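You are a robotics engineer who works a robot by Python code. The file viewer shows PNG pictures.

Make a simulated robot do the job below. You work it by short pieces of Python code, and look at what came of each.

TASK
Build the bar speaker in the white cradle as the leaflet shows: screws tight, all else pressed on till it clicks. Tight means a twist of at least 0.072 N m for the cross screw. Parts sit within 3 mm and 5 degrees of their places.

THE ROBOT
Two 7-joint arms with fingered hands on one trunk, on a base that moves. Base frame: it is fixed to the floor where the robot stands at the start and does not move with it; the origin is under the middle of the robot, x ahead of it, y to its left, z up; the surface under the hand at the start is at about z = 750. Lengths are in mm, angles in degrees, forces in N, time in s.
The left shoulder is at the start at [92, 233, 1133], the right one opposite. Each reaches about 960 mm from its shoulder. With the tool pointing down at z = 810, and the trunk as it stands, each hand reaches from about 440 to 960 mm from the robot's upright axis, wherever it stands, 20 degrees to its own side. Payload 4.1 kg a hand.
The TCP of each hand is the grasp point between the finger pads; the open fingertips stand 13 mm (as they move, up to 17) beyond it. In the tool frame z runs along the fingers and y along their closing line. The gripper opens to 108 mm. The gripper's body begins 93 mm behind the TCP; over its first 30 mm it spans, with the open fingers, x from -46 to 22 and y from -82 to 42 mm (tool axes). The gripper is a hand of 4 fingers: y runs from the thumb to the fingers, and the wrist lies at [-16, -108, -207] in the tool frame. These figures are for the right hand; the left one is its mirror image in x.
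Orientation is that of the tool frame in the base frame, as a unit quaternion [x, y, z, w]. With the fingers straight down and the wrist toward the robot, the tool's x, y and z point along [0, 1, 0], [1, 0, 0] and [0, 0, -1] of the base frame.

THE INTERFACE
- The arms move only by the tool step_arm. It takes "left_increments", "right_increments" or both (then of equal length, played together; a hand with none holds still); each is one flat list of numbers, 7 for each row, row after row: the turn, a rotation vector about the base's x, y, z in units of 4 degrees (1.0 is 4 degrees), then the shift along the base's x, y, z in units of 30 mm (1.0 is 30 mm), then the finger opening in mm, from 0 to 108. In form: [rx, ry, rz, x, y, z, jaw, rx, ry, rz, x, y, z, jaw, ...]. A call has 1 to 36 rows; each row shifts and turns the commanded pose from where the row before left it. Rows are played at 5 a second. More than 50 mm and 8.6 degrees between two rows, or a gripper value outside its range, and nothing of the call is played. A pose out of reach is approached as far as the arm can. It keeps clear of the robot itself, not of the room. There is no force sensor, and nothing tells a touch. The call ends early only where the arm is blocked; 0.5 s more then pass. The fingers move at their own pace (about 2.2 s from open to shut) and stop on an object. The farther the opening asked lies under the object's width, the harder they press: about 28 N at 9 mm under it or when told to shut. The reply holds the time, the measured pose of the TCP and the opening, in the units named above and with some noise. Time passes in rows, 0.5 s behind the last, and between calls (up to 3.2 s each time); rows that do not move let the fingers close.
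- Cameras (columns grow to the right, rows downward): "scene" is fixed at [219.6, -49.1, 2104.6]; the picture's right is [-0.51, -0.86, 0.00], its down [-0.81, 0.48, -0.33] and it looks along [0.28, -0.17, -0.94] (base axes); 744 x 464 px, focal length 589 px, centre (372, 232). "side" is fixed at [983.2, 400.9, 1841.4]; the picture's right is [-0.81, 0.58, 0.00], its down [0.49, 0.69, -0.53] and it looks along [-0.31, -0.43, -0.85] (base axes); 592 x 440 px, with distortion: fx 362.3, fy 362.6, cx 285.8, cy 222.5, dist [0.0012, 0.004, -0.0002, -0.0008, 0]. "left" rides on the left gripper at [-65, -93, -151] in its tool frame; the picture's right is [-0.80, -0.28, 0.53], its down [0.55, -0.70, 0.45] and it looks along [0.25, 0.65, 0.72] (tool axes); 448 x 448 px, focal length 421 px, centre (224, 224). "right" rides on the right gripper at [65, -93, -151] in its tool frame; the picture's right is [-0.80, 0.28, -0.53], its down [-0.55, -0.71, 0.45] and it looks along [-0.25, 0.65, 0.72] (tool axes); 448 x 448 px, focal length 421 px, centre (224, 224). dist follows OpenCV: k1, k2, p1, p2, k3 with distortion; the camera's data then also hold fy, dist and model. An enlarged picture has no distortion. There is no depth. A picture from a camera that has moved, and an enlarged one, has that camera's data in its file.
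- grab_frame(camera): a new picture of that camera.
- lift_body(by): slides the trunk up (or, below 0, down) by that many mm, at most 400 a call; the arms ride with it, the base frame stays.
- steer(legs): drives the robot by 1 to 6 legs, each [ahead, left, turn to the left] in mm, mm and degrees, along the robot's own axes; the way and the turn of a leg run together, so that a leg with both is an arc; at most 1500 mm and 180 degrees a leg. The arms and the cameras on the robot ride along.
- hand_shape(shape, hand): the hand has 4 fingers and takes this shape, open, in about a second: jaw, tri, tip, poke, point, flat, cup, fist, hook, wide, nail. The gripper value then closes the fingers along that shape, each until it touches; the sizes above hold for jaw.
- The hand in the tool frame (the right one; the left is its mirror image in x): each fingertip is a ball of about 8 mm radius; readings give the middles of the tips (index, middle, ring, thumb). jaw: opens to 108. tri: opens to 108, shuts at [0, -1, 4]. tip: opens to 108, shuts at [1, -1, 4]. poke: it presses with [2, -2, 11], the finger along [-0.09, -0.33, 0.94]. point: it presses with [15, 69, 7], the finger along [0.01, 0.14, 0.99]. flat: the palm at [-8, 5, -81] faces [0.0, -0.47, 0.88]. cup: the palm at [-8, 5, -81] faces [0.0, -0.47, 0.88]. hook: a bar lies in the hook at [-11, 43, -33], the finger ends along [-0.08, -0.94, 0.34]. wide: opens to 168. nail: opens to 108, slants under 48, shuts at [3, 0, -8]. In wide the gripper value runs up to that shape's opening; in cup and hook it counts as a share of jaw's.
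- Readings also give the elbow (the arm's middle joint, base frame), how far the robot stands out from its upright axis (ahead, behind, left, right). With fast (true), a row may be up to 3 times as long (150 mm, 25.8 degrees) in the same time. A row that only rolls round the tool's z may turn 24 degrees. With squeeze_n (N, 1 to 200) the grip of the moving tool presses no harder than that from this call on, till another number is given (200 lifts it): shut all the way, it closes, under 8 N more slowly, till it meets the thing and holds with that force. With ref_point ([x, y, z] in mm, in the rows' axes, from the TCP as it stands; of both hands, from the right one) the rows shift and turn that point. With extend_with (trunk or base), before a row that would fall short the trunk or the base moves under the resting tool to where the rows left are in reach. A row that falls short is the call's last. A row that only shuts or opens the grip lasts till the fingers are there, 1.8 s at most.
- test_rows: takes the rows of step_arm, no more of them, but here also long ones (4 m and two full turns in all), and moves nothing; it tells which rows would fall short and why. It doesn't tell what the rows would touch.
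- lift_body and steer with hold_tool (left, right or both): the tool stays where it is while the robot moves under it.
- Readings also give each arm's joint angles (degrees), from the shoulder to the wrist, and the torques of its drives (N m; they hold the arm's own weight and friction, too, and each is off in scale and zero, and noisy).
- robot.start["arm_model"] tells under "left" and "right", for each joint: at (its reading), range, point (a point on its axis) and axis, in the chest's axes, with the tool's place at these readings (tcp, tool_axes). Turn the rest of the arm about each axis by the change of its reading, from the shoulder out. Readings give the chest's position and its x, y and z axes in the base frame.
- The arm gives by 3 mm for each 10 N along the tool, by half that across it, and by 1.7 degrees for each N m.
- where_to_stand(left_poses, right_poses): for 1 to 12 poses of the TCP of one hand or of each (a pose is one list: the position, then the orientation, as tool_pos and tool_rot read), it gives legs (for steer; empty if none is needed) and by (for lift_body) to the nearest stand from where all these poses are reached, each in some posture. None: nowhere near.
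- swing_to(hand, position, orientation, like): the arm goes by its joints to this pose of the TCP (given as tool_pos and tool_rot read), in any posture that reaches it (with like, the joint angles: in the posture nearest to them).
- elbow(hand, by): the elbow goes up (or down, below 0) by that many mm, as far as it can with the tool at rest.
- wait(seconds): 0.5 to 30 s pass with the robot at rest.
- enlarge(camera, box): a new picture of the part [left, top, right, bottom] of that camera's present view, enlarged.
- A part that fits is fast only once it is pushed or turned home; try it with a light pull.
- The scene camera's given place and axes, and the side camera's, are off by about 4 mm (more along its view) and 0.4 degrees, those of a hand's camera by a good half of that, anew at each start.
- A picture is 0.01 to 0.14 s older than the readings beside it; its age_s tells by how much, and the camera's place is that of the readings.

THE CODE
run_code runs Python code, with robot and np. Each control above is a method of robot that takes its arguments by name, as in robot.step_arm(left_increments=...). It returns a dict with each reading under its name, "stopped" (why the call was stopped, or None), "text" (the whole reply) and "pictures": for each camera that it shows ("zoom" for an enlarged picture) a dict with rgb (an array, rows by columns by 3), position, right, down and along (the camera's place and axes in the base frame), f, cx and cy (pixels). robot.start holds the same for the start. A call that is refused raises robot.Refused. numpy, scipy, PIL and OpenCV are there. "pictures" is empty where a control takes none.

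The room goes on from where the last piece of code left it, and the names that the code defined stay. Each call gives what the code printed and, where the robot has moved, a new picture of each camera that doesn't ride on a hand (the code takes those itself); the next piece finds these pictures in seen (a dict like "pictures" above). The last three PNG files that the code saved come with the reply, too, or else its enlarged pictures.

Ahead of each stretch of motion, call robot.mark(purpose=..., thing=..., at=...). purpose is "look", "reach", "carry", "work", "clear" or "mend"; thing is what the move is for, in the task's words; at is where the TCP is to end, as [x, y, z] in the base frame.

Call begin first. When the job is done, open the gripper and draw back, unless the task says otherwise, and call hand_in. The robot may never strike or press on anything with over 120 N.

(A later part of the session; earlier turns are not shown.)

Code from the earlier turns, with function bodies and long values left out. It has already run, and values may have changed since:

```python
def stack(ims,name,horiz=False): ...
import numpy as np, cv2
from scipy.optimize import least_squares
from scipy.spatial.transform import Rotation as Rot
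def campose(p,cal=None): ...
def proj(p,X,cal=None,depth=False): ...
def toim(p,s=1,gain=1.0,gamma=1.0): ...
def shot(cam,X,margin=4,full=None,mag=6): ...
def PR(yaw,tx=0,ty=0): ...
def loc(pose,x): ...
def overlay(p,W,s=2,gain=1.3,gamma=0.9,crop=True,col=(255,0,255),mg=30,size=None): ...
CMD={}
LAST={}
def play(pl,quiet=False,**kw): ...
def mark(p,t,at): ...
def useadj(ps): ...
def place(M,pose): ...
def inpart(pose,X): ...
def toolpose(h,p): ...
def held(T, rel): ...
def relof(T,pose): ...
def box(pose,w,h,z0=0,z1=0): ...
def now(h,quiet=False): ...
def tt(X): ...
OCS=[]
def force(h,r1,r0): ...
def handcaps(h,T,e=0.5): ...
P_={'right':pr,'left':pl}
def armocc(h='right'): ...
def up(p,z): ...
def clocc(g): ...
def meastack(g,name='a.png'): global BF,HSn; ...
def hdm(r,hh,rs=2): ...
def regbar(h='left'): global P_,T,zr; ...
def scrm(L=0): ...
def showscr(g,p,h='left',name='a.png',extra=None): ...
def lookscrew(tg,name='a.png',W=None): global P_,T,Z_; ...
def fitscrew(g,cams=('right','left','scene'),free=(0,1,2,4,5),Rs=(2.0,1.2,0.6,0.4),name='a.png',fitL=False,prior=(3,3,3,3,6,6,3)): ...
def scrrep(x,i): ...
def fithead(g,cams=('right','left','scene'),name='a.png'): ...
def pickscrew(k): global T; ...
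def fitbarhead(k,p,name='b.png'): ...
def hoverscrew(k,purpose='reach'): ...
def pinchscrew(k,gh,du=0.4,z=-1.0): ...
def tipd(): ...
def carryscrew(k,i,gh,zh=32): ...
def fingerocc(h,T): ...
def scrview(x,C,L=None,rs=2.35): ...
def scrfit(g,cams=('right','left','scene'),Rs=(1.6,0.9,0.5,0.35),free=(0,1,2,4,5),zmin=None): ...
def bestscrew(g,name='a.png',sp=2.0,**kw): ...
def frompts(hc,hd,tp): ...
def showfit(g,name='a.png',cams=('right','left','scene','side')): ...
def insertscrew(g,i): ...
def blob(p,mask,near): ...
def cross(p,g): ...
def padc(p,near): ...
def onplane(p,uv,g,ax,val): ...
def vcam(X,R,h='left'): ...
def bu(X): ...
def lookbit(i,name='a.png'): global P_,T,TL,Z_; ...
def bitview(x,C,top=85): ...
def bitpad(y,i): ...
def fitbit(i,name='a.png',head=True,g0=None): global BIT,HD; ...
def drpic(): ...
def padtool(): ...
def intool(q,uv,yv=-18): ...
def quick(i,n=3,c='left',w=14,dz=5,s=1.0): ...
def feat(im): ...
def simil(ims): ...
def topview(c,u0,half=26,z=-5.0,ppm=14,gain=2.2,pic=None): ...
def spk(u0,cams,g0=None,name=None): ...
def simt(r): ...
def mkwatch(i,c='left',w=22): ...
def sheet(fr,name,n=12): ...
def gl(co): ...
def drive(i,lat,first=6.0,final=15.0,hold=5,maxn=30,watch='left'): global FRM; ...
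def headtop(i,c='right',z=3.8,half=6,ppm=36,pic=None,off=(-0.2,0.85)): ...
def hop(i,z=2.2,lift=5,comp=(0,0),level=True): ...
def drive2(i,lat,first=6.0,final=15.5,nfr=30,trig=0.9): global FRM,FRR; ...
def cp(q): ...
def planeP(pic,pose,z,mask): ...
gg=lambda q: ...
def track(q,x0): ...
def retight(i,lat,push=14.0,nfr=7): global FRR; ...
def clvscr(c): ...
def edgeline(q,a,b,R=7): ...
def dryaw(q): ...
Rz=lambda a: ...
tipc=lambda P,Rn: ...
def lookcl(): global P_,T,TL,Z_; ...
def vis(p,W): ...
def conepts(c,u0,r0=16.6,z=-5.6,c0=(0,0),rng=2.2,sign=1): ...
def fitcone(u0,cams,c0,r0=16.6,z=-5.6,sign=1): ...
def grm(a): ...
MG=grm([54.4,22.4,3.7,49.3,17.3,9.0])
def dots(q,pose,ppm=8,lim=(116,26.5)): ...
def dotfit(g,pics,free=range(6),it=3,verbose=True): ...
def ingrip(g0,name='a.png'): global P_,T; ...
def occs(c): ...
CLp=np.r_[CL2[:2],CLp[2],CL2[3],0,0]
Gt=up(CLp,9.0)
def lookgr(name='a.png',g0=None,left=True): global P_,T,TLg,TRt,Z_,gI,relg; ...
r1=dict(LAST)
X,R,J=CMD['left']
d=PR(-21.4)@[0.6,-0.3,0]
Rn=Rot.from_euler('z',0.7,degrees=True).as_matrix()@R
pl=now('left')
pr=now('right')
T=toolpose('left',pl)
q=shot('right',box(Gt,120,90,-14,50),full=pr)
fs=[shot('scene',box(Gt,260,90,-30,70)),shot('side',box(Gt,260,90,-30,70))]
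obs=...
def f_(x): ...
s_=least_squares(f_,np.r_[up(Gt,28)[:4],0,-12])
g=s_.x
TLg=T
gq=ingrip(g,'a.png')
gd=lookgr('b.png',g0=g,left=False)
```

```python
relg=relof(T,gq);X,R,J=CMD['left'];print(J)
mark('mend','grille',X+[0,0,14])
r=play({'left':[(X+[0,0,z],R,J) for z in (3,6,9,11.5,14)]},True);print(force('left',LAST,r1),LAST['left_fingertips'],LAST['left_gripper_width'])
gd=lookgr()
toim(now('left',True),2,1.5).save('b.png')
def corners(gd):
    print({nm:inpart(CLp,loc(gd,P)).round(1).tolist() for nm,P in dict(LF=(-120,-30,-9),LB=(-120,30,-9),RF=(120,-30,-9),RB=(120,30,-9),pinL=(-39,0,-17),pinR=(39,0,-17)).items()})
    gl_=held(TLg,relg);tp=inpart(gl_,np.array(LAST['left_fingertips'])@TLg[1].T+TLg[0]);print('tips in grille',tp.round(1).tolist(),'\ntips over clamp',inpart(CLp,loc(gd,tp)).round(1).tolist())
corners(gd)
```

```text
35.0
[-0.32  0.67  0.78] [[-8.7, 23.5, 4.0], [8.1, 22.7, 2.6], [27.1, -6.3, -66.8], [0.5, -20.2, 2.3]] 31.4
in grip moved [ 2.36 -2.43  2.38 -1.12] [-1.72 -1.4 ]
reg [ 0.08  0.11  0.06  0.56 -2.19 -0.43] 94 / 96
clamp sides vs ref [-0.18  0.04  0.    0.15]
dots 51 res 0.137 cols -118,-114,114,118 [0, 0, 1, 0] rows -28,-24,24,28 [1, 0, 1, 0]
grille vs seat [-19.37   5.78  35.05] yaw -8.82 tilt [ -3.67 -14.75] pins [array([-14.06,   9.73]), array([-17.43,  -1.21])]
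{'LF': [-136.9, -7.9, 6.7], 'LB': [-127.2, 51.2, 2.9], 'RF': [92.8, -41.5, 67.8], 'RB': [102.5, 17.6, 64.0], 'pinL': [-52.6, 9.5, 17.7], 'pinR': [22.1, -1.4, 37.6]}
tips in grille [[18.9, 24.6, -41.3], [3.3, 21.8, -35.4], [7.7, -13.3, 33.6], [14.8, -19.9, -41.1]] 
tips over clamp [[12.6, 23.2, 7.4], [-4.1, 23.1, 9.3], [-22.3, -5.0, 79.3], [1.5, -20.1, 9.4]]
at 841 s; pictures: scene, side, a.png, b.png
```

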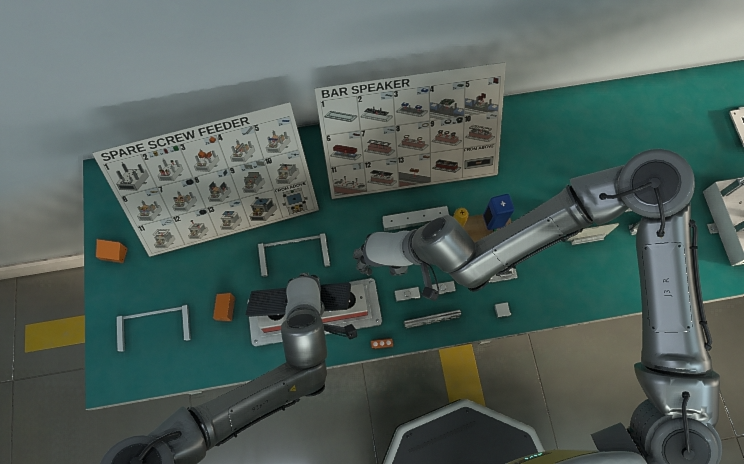

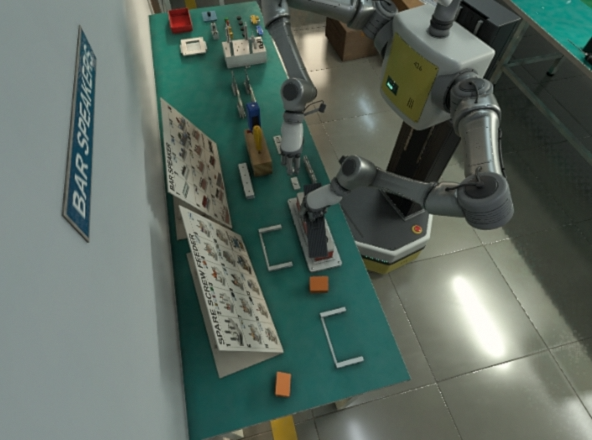

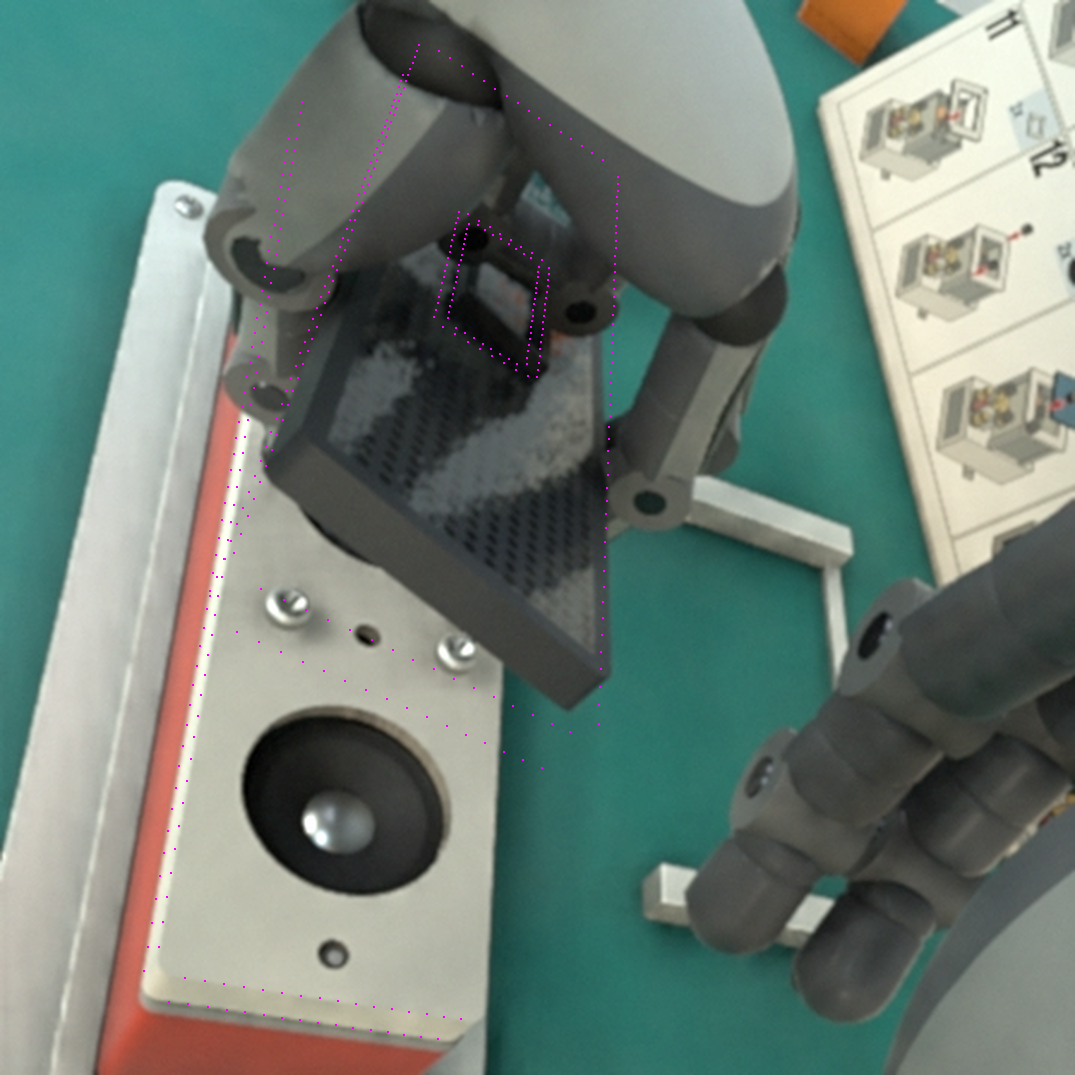

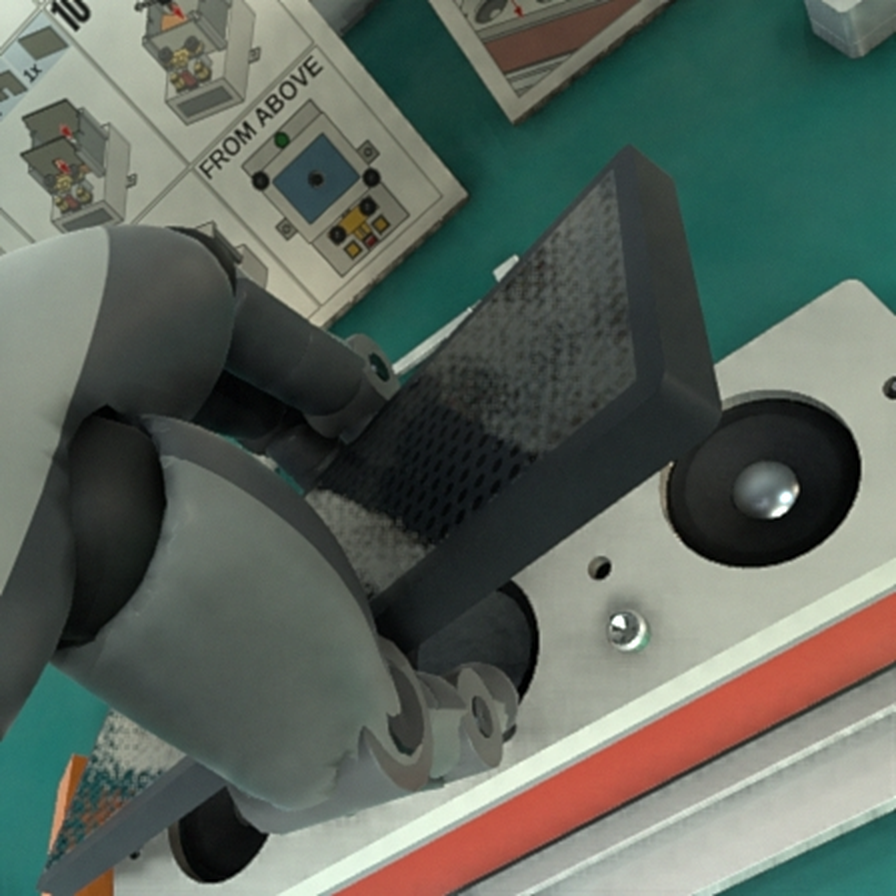

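```python
pl=now('left');pr=P_['right'];T=toolpose('left',pl);TLg=T
fs=[shot('scene',box(Gt,280,90,-30,80)),shot('side',box(Gt,280,90,-30,80))]
stack([toim(fs[0],1.3,1.8,0.9),toim(fs[1],1.45,1.8,0.9)],'a.png',True)
stack([toim(pl,2,1.6),toim(pr,2,1.6)],'b.png',True)
```

```text
now left [523.5  -80.13 845.03] [-20.93  -0.03   0.78] cam-read [-0.81 -0.27  0.05] now-cmd [-0.14 -0.41  0.1 ]
at 841 s; pictures: a.png, b.png
```

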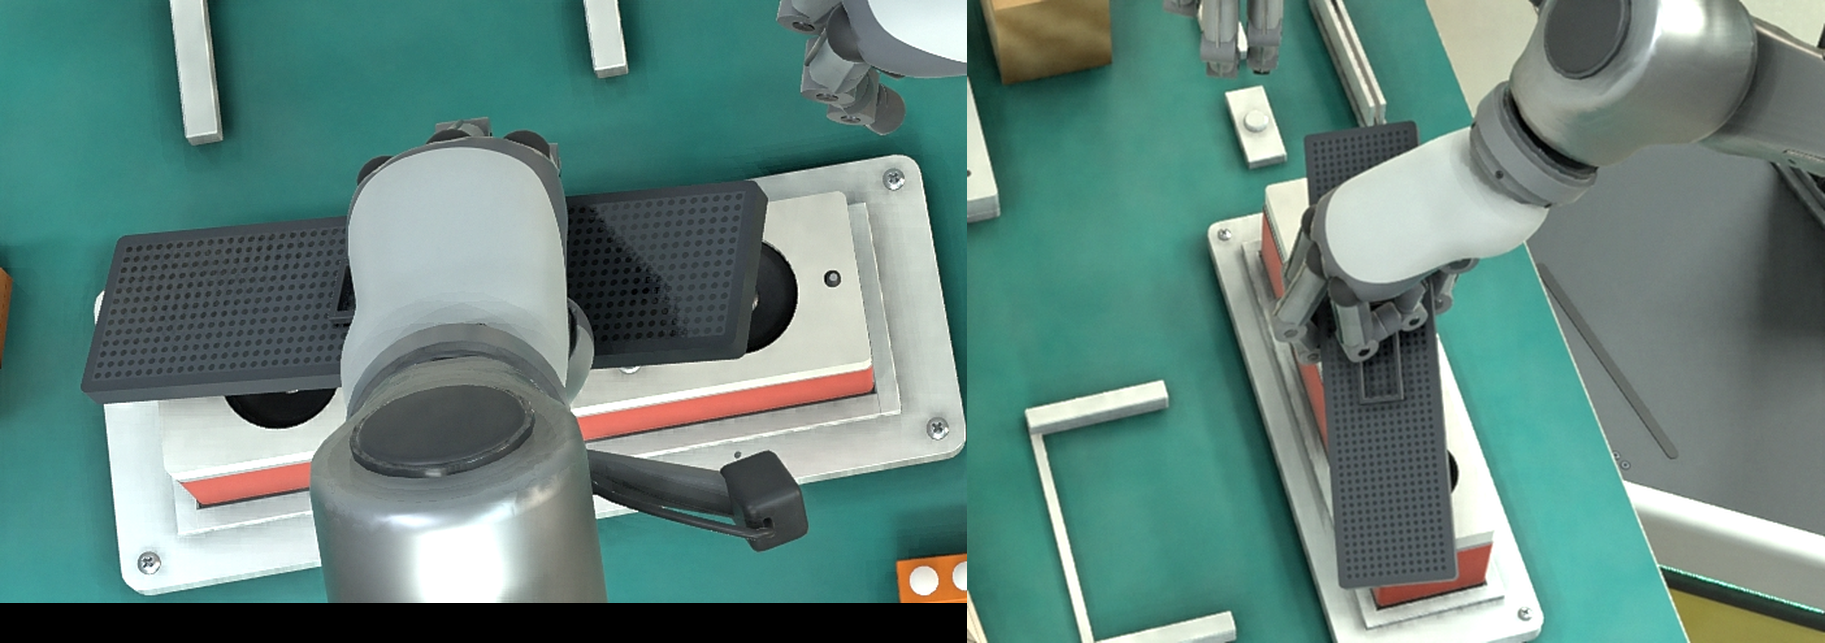

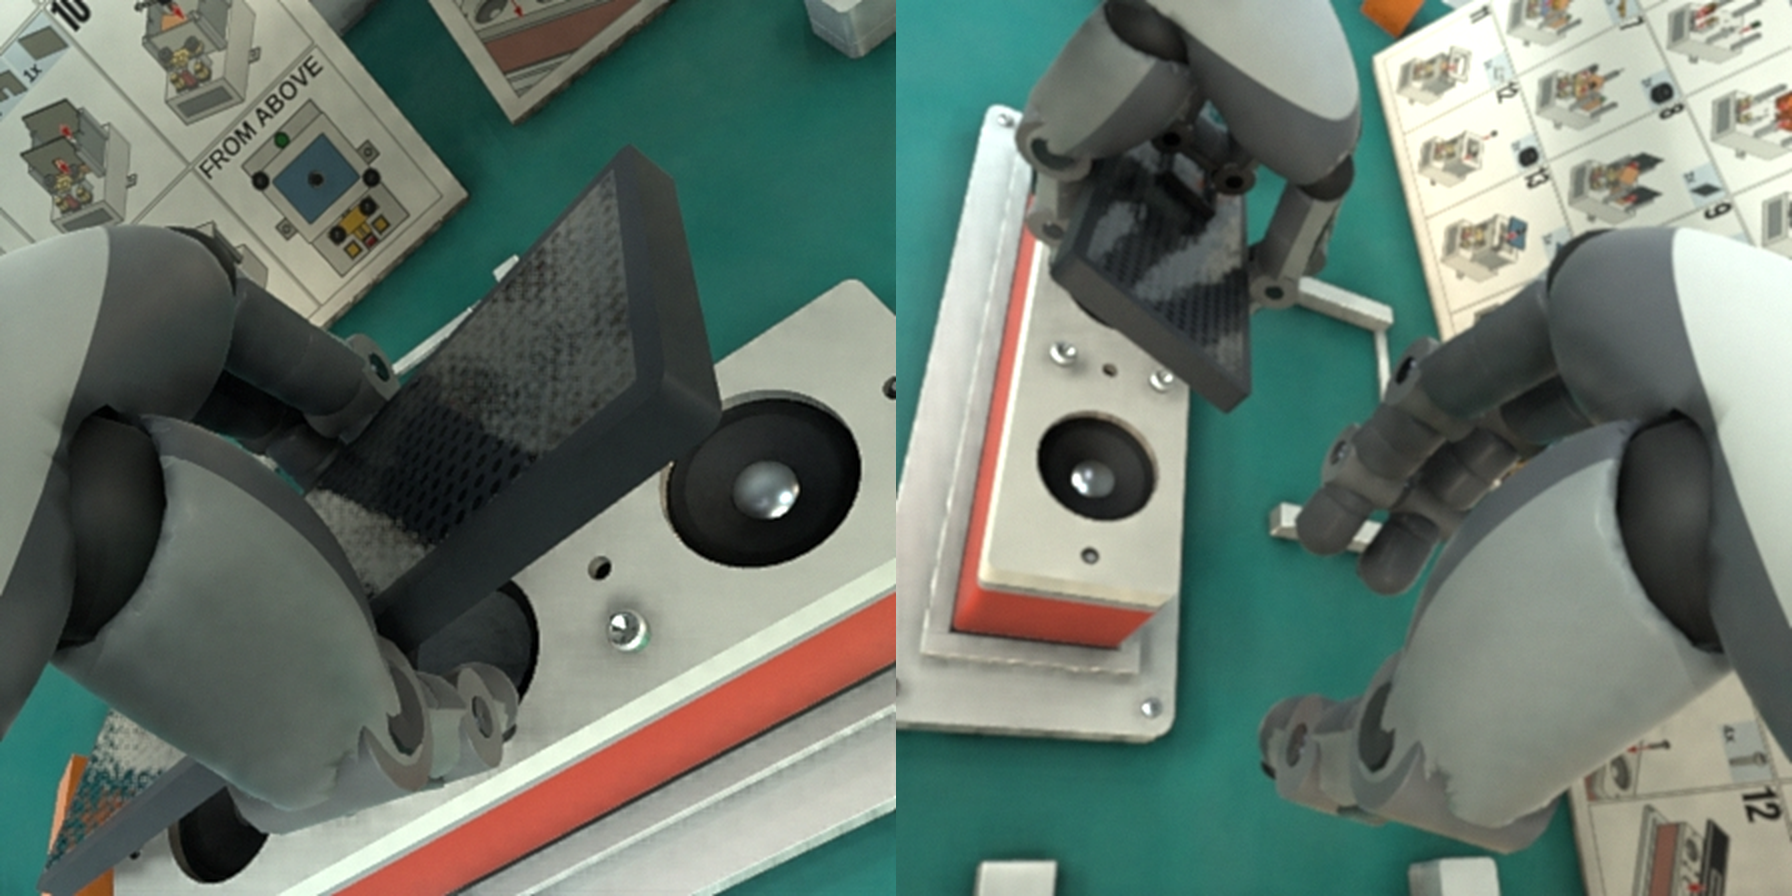

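```python
obs=[(pl,(628/2,147/2),(119,29,0)),(pl,(660/2,392/2),(119,-29,0)),(pr,((1250-896)/2,394/2),(119,29,0)),(pr,((1078-896)/2,256/2),(119,-29,0)),
 (fs[0],(120/1.3,238/1.3),(-119,29,0)),(fs[0],(83/1.3,387/1.3),(-119,-29,0)),(fs[0],(757/1.3,183/1.3),(119,29,0)),(fs[0],(736/1.3,342/1.3),(119,-29,0)),
 (fs[1],((1308-967)/1.45,135/1.45),(119,29,0)),(fs[1],((1415-967)/1.45,123/1.45),(119,-29,0)),(fs[1],((1341-967)/1.45,584/1.45),(-119,29,0)),(fs[1],((1455-967)/1.45,579/1.45),(-119,-29,0))]
def f_(x): return np.concatenate([(proj(q,loc(x,P))-np.array(uv))*np.linalg.norm(campose(q)[0]-x[:3])/q['f'] for q,uv,P in obs])
s_=least_squares(f_,np.r_[gd[:4],-20,-15]);g=s_.x;print(inpart(Gt,g[:3]),g[3]-Gt[3],g[4:],np.abs(s_.fun).max())
OCS[:]=handcaps('left',T,1)+armocc('left')[1:4];gd=dotfit(g,fs);OCS[:]=[];print(inpart(Gt,gd[:3]),gd[3]-Gt[3],gd[4:])
relg=relof(T,gd);corners(gd)
for nm,P in dict(F=(25,-30,-4.5),Fb=(25,-30,-9),B=(25,30,-4.5),Bb=(25,30,-9),C=(0,0,-3)).items():print(nm,(T[1].T@(loc(gd,P)-T[0])).round(1))
print([(np.round(T[1].T@(a-T[0])).tolist(),np.round(T[1].T@(b-T[0])).tolist(),r_) for a,b,r_ in handcaps('left',T,0)])
useadj([pr]);stack([overlay(pl,place(MG,gd),s=2,crop=False,gain=1.6),overlay(pr,place(MG,gd),s=2,crop=False,gain=1.6)],'a.png',True)
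q=shot('right',box(up(Gt,25),70,100,-30,35),full=pr);toim(q,2.4,2.0,0.9).save('b.png')
```

```text
[-27.06   9.5   31.76] -12.773701032165768 [-14.54 -21.26] 3.4798370087058133
dots 733 res 0.06 cols -118,-114,114,118 [3, 26, 20, 2] rows -28,-24,24,28 [1, 60, 65, 4]
[-27.04   9.24  32.49] -12.821688604566297 [-14.97 -21.38]
{'LF': [-142.5, -2.4, -2.3], 'LB': [-126.8, 53.5, -17.4], 'RF': [78.1, -40.8, 84.2], 'RB': [93.7, 15.1, 69.1], 'pinL': [-57.9, 9.9, 12.2], 'pinR': [13.8, -2.5, 40.3]}
tips in grille [[24.5, 30.7, -35.4], [9.8, 24.9, -29.3], [23.4, -24.6, 28.9], [24.3, -12.8, -45.5]] 
tips over clamp [[13.9, 22.4, 10.8], [-2.8, 21.3, 12.4], [-20.5, -8.0, 82.1], [5.4, -21.4, 12.6]]
F [ 17.1 -22.7 -38.9]
Fb [ 15.7 -24.1 -34.9]
B [  0.3  33.  -23.9]
Bb [ -1.   31.5 -19.9]
C [ 32.   10.  -23.4]
[([-9.0, 24.0, 4.0], [-9.0, 33.0, -11.0], 8), ([-9.0, 33.0, -11.0], [-9.0, 33.0, -11.0], 11), ([-9.0, 33.0, -11.0], [-9.0, 44.0, -39.0], 9), ([-9.0, 44.0, -39.0], [-9.0, 34.0, -84.0], 11), ([8.0, 23.0, 3.0], [8.0, 32.0, -12.0], 8), ([8.0, 32.0, -12.0], [8.0, 32.0, -12.0], 11), ([8.0, 32.0, -12.0], [9.0, 54.0, -41.0], 9), ([9.0, 54.0, -41.0], [10.0, 38.0, -86.0], 11), ([27.0, -6.0, -67.0], [27.0, 0.0, -43.0], 9), ([27.0, 0.0, -43.0], [27.0, 36.0, -40.0], 11), ([27.0, 36.0, -40.0], [28.0, 34.0, -84.0], 11), ([0.0, -20.0, 2.0], [1.0, -30.0, -19.0], 9), ([4.0, -29.0, -19.0], [-2.0, -29.0, -19.0], 10.5), ([1.0, -30.0, -19.0], [0.0, -40.0, -54.0], 10), ([0.0, -40.0, -54.0], [0.0, -40.0, -54.0], 18), ([0.0, -40.0, -54.0], [0.0, -25.0, -105.0], 19), ([8.0, 20.0, -95.0], [12.0, -50.0, -150.0], 36)]
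at 841 s; pictures: a.png, b.png
```

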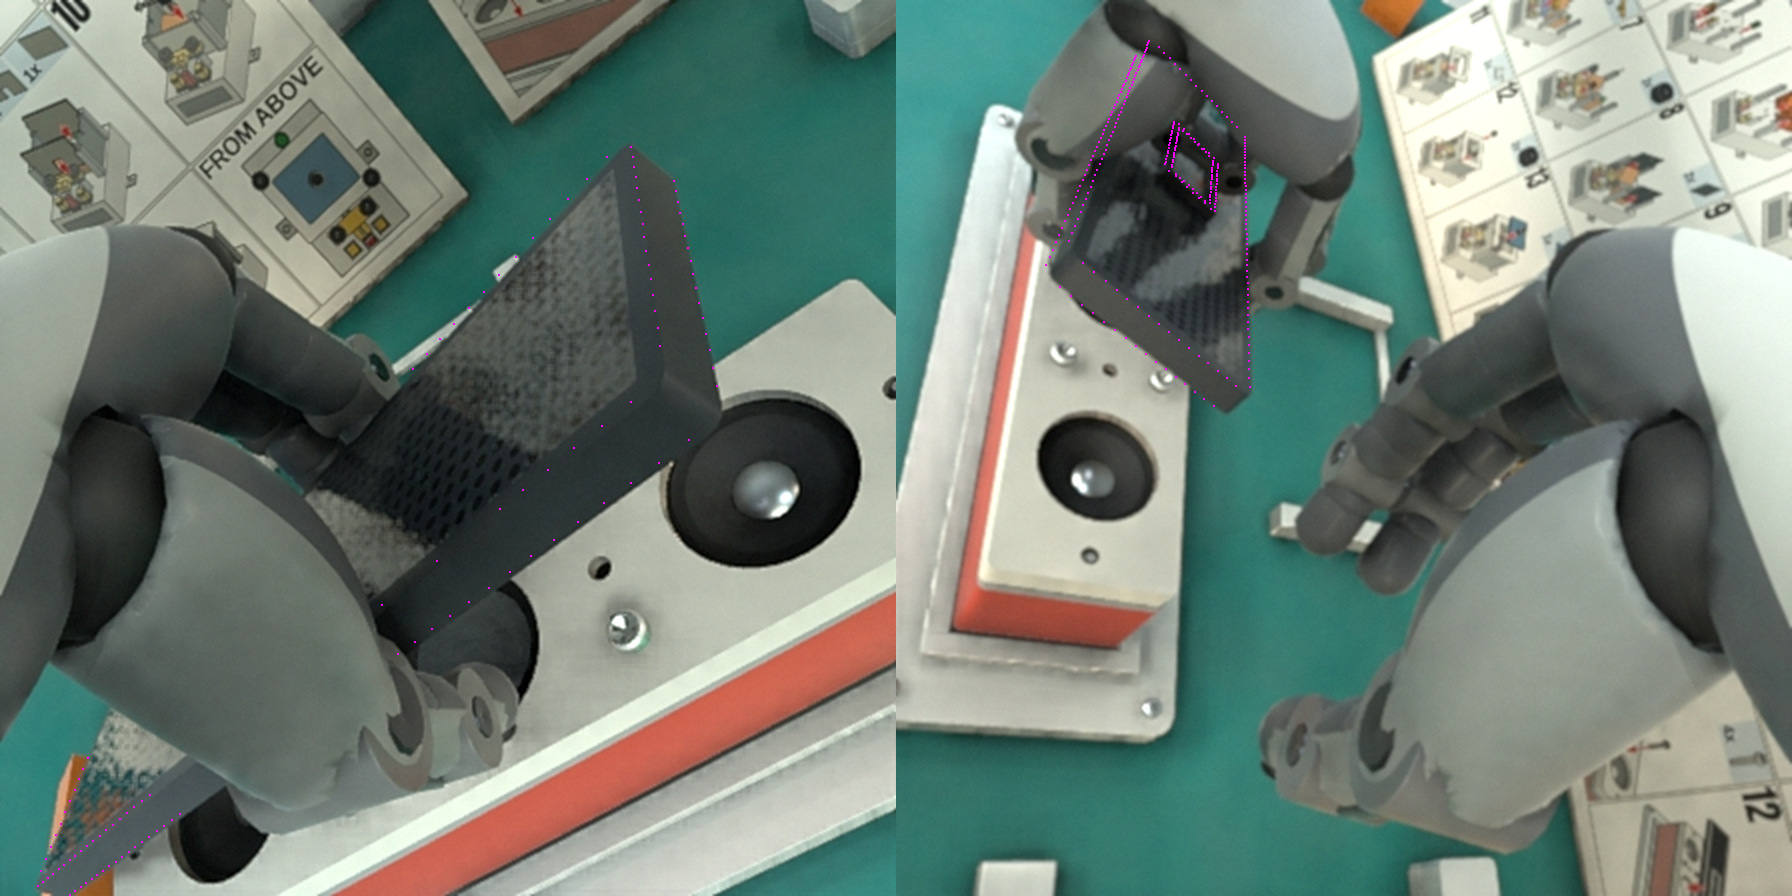

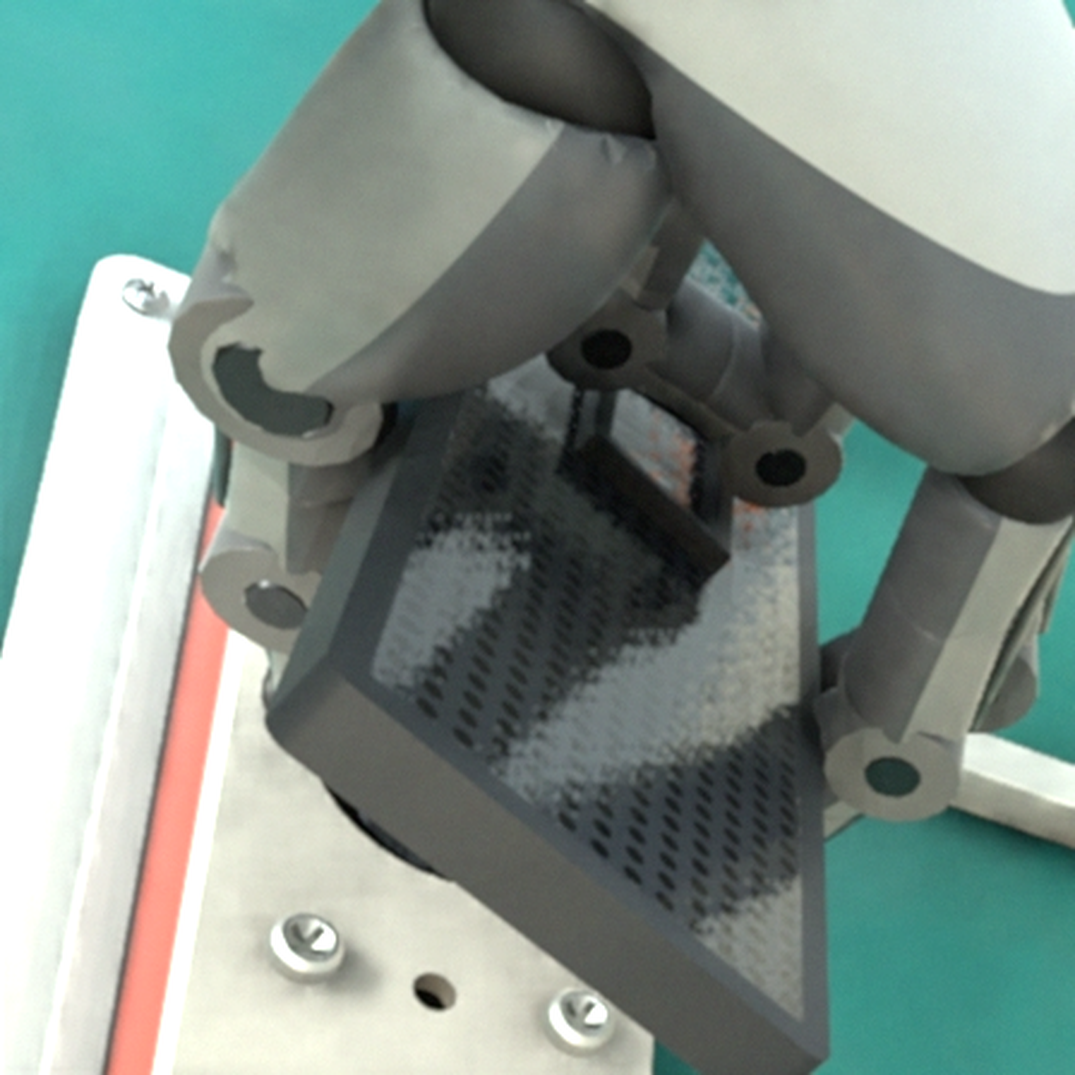

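```python
X,R,J=CMD['left']
mark('mend','grille',X)
r=play({'left':[(X,R,j) for j in (38.5,42,45.5,49,52.5)]},True);print(LAST['left_fingertips'],LAST['left_gripper_width'])
def lookloose(g0=None):
    global pl,pr,fs,T,TLg
    pl=now('left',True);pr=now('right',True);T=toolpose('left',pl);TLg=T
    fs=[shot('scene',box(Gt,280,90,-30,80)),shot('side',box(Gt,280,90,-30,80))]
    stack([toim(fs[0],1.3,1.8,0.9),toim(fs[1],1.45,1.8,0.9)],'a.png',True)
    stack([toim(pl,2,1.6),toim(pr,2,1.6)],'b.png',True)
lookloose()
```

```text
[[-9.2, 34.8, 3.7], [8.8, 34.5, 4.9], [27.0, -8.1, -60.1], [2.7, -34.1, 2.9]] 51.4
at 844 s; pictures: scene, side, a.png, b.png
```

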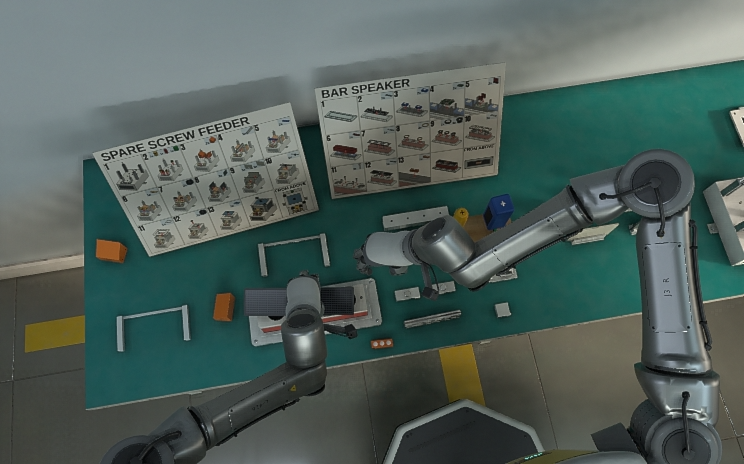

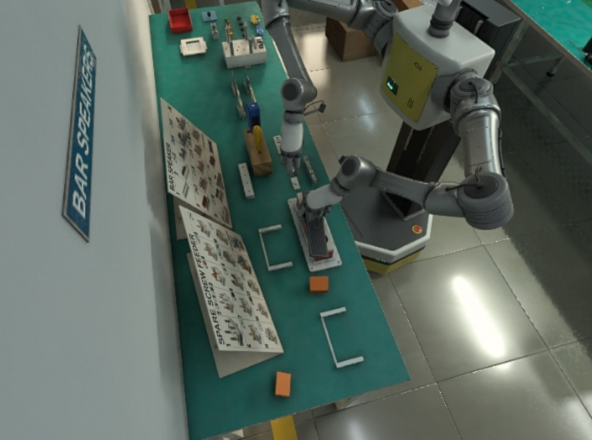

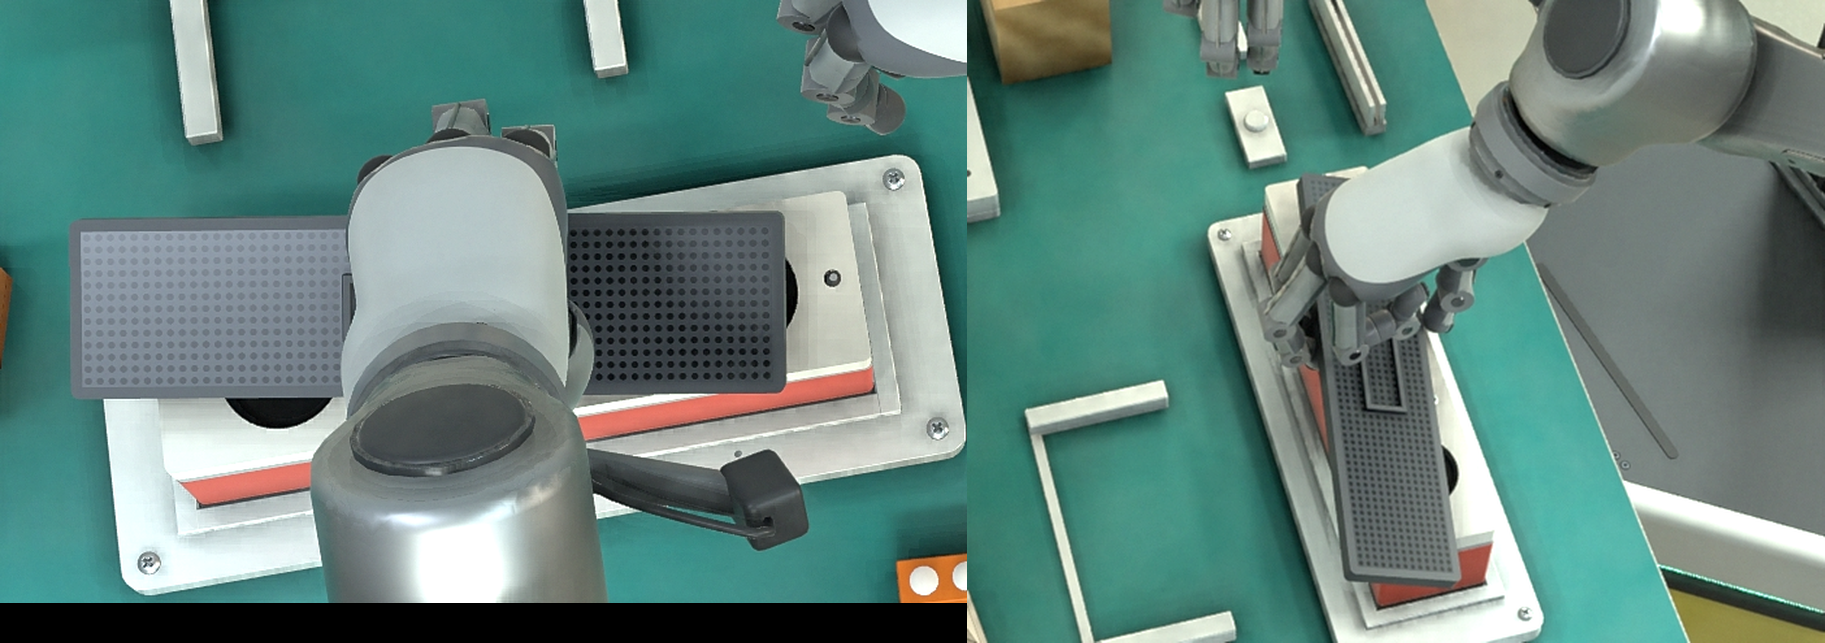

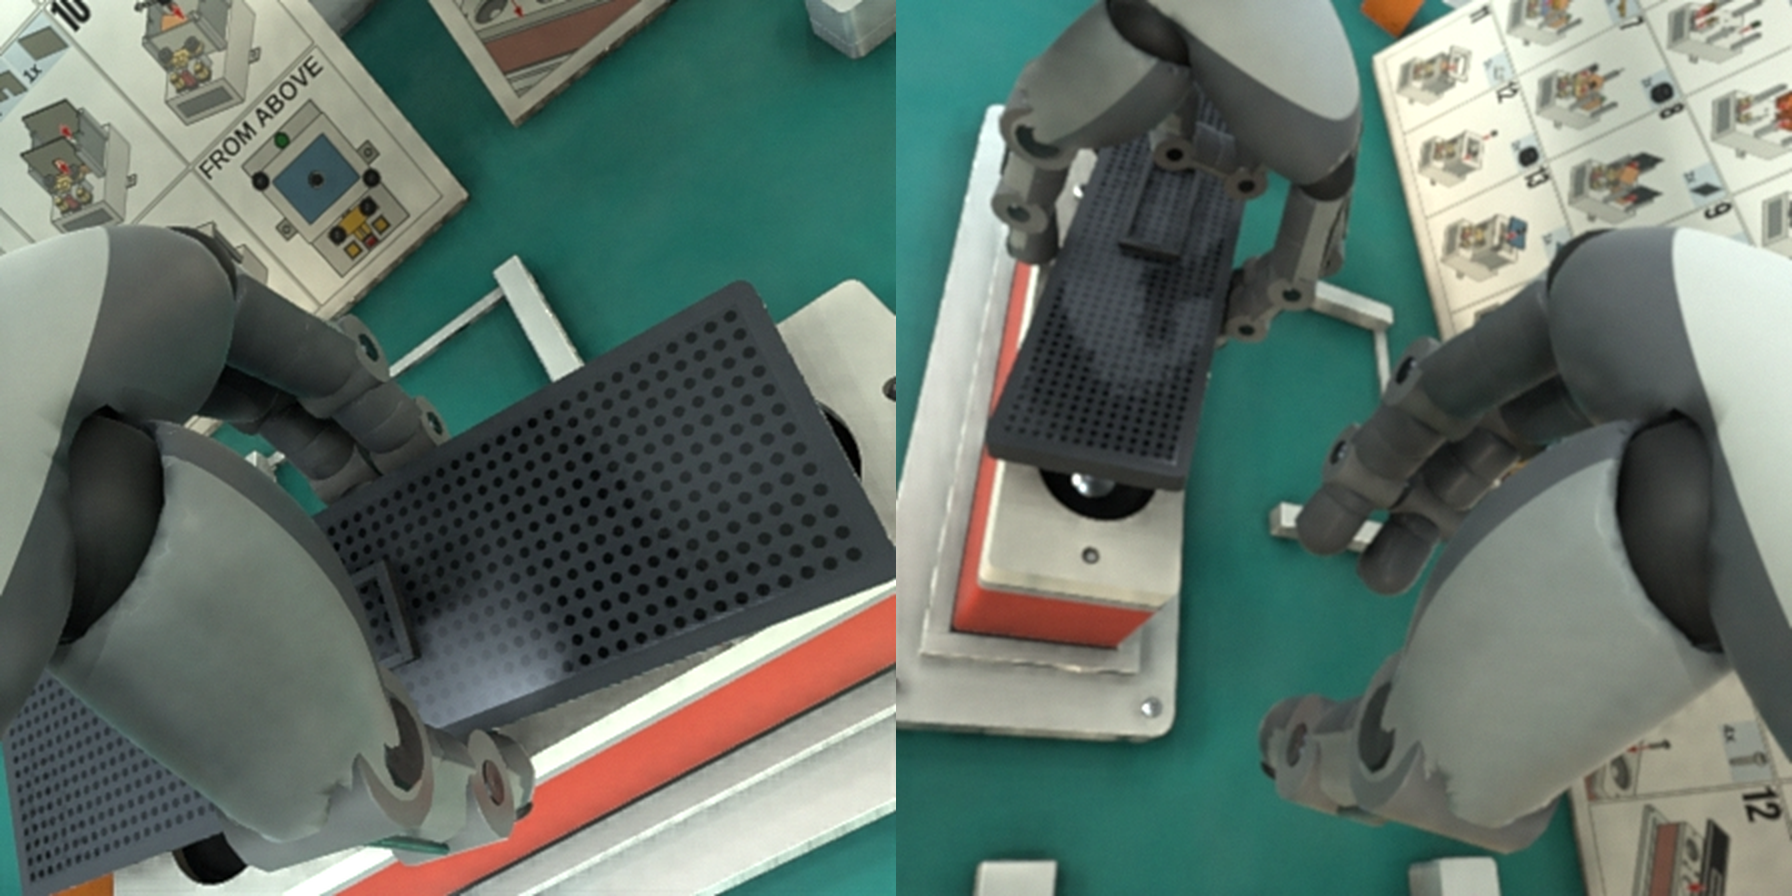

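```python
obs=[(pl,(748/2,281/2),(119,29,0)),(pr,((1187-896)/2,473/2),(119,29,0)),(pr,((992-896)/2,437/2),(119,-29,0)),
 (fs[0],(71/1.3,221/1.3),(-119,29,0)),(fs[0],(74/1.3,395/1.3),(-119,-29,0)),(fs[0],(782/1.3,213/1.3),(119,29,0)),(fs[0],(785/1.3,389/1.3),(119,-29,0)),
 (fs[1],((1305-967)/1.45,174/1.45),(119,29,0)),(fs[1],((1351-967)/1.45,572/1.45),(-119,29,0)),(fs[1],((1458-967)/1.45,578/1.45),(-119,-29,0))]
s_=least_squares(f_,np.r_[gd[:4],10,-5]);g=s_.x;print(inpart(Gt,g[:3]),g[3]-Gt[3],g[4:],np.abs(s_.fun).max())
gq=ingrip(g,'a.png');relg=relof(T,gq);print(inpart(Gt,gq[:3]),gq[3]-Gt[3],gq[4:])
gd=lookgr('b.png',g0=gq,left=False);corners(gd)
```

```text
[-25.41   7.44  14.4 ] -9.119349699792043 [17.33 -2.99] 2.270322324306626
dots 461 res 0.02 cols -118,-114,114,118 [0, 8, 17, 0] rows -28,-24,24,28 [0, 40, 24, 0]
moved [-0.   -1.46 -1.09  0.18 18.76 -2.63] tips [[34.3, 27.8, -22.5], [16.6, 24.4, -21.6], [10.1, 2.9, 55.0], [35.0, -38.1, 0.8]]
[-25.51   6.38  12.93] -8.937605747963016 [18.76 -2.63]
reg [ 0.06  0.1   0.07  0.51 -2.15 -0.46] 81 / 85
clamp sides vs ref [-0.19 -0.22  0.    0.28]
dots 626 res 0.032 cols -118,-114,114,118 [0, 0, 20, 0] rows -28,-24,24,28 [0, 63, 36, 0]
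grille vs seat [-25.61   7.69  12.29] yaw -8.8 tilt [18.4 -2.7] pins [array([-23.65,  18.51]), array([-24.75,   6.01])]
{'LF': [-147.2, 1.5, -2.3], 'LB': [-139.0, 57.8, 16.7], 'RF': [89.4, -37.0, 8.9], 'RB': [97.7, 19.4, 27.8], 'pinL': [-62.5, 19.1, 3.4], 'pinR': [14.4, 6.6, 7.0]}
tips in grille [[34.3, 27.8, -22.5], [16.6, 24.4, -21.6], [10.1, 2.9, 55.0], [35.0, -38.1, 0.8]] 
tips over clamp [[14.2, 35.2, 10.3], [-3.8, 34.5, 9.3], [-20.4, -8.0, 74.8], [3.5, -33.9, 11.7]]
at 844 s; pictures: a.png, b.png
```

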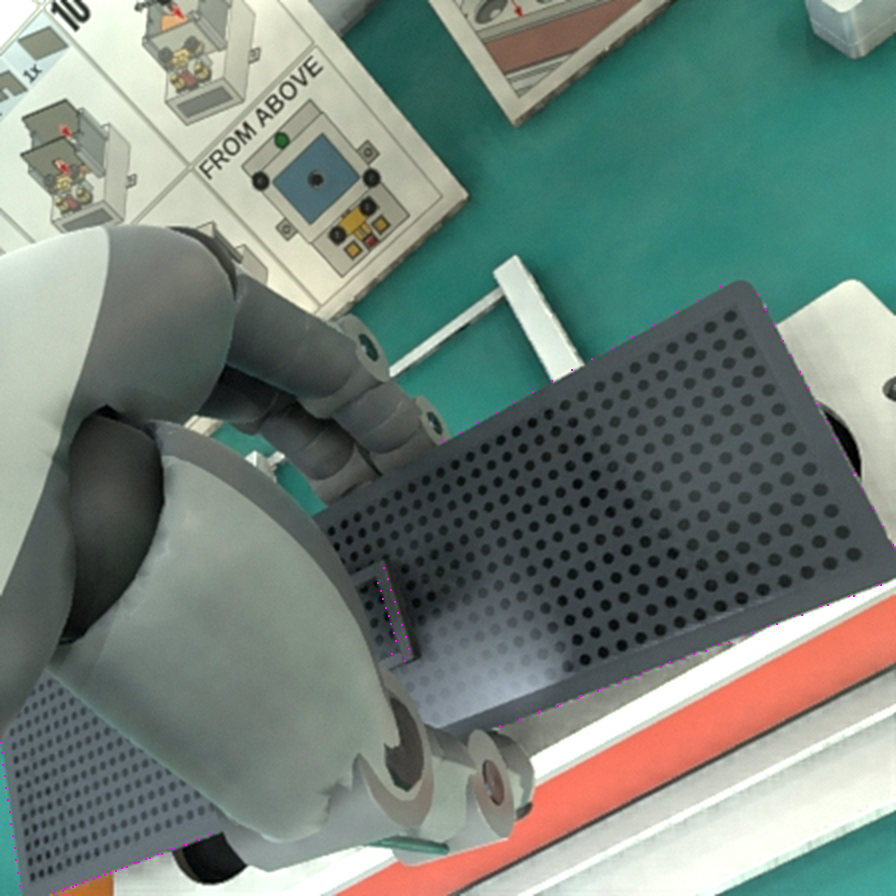

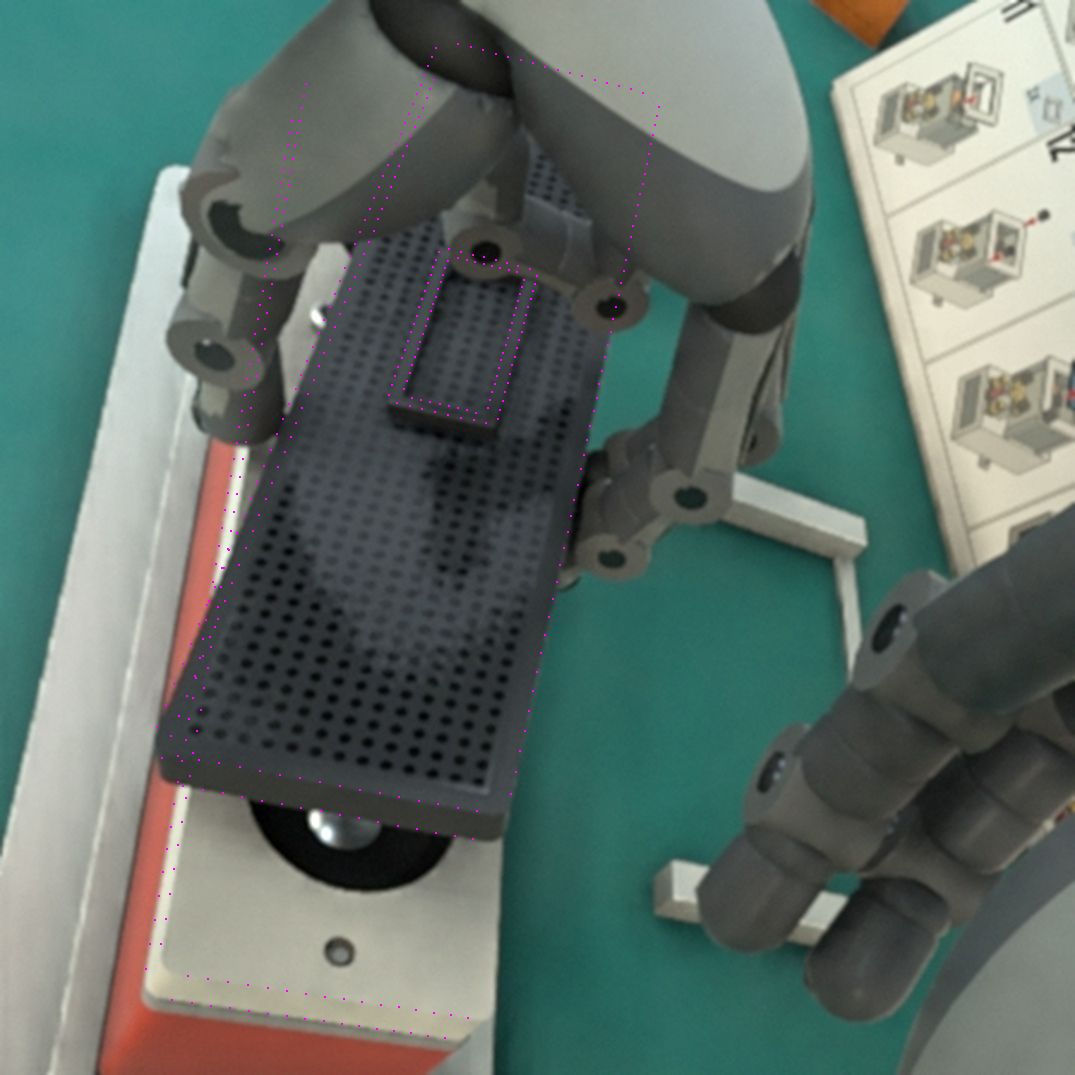

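```python
import inspect
lookloose()
print(LAST['left_fingertips'],LAST.get('left_gripper'),[k for k in LAST])
```

```text
[[-9.2, 34.8, 3.7], [8.8, 34.5, 4.9], [27.0, -8.1, -60.1], [2.7, -34.1, 2.9]] None ['stopped', 'text', 't', 'left_tool_pos', 'left_tool_rot', 'left_gripper_width', 'left_shape', 'left_fingertips', 'left_joint angles', 'left_joint torques', 'left_elbow', 'right_tool_pos', 'right_tool_rot', 'right_gripper_width', 'right_shape', 'right_fingertips', 'right_joint angles', 'right_joint torques', 'right_elbow', "left joints allow a turn about the tool's z of", 'trunk travel left (down, up)', 'robot x, y, heading', 'stands out', 'chest position', 'chest axes', 'pictures']
at 844 s; pictures: a.png, b.png
```

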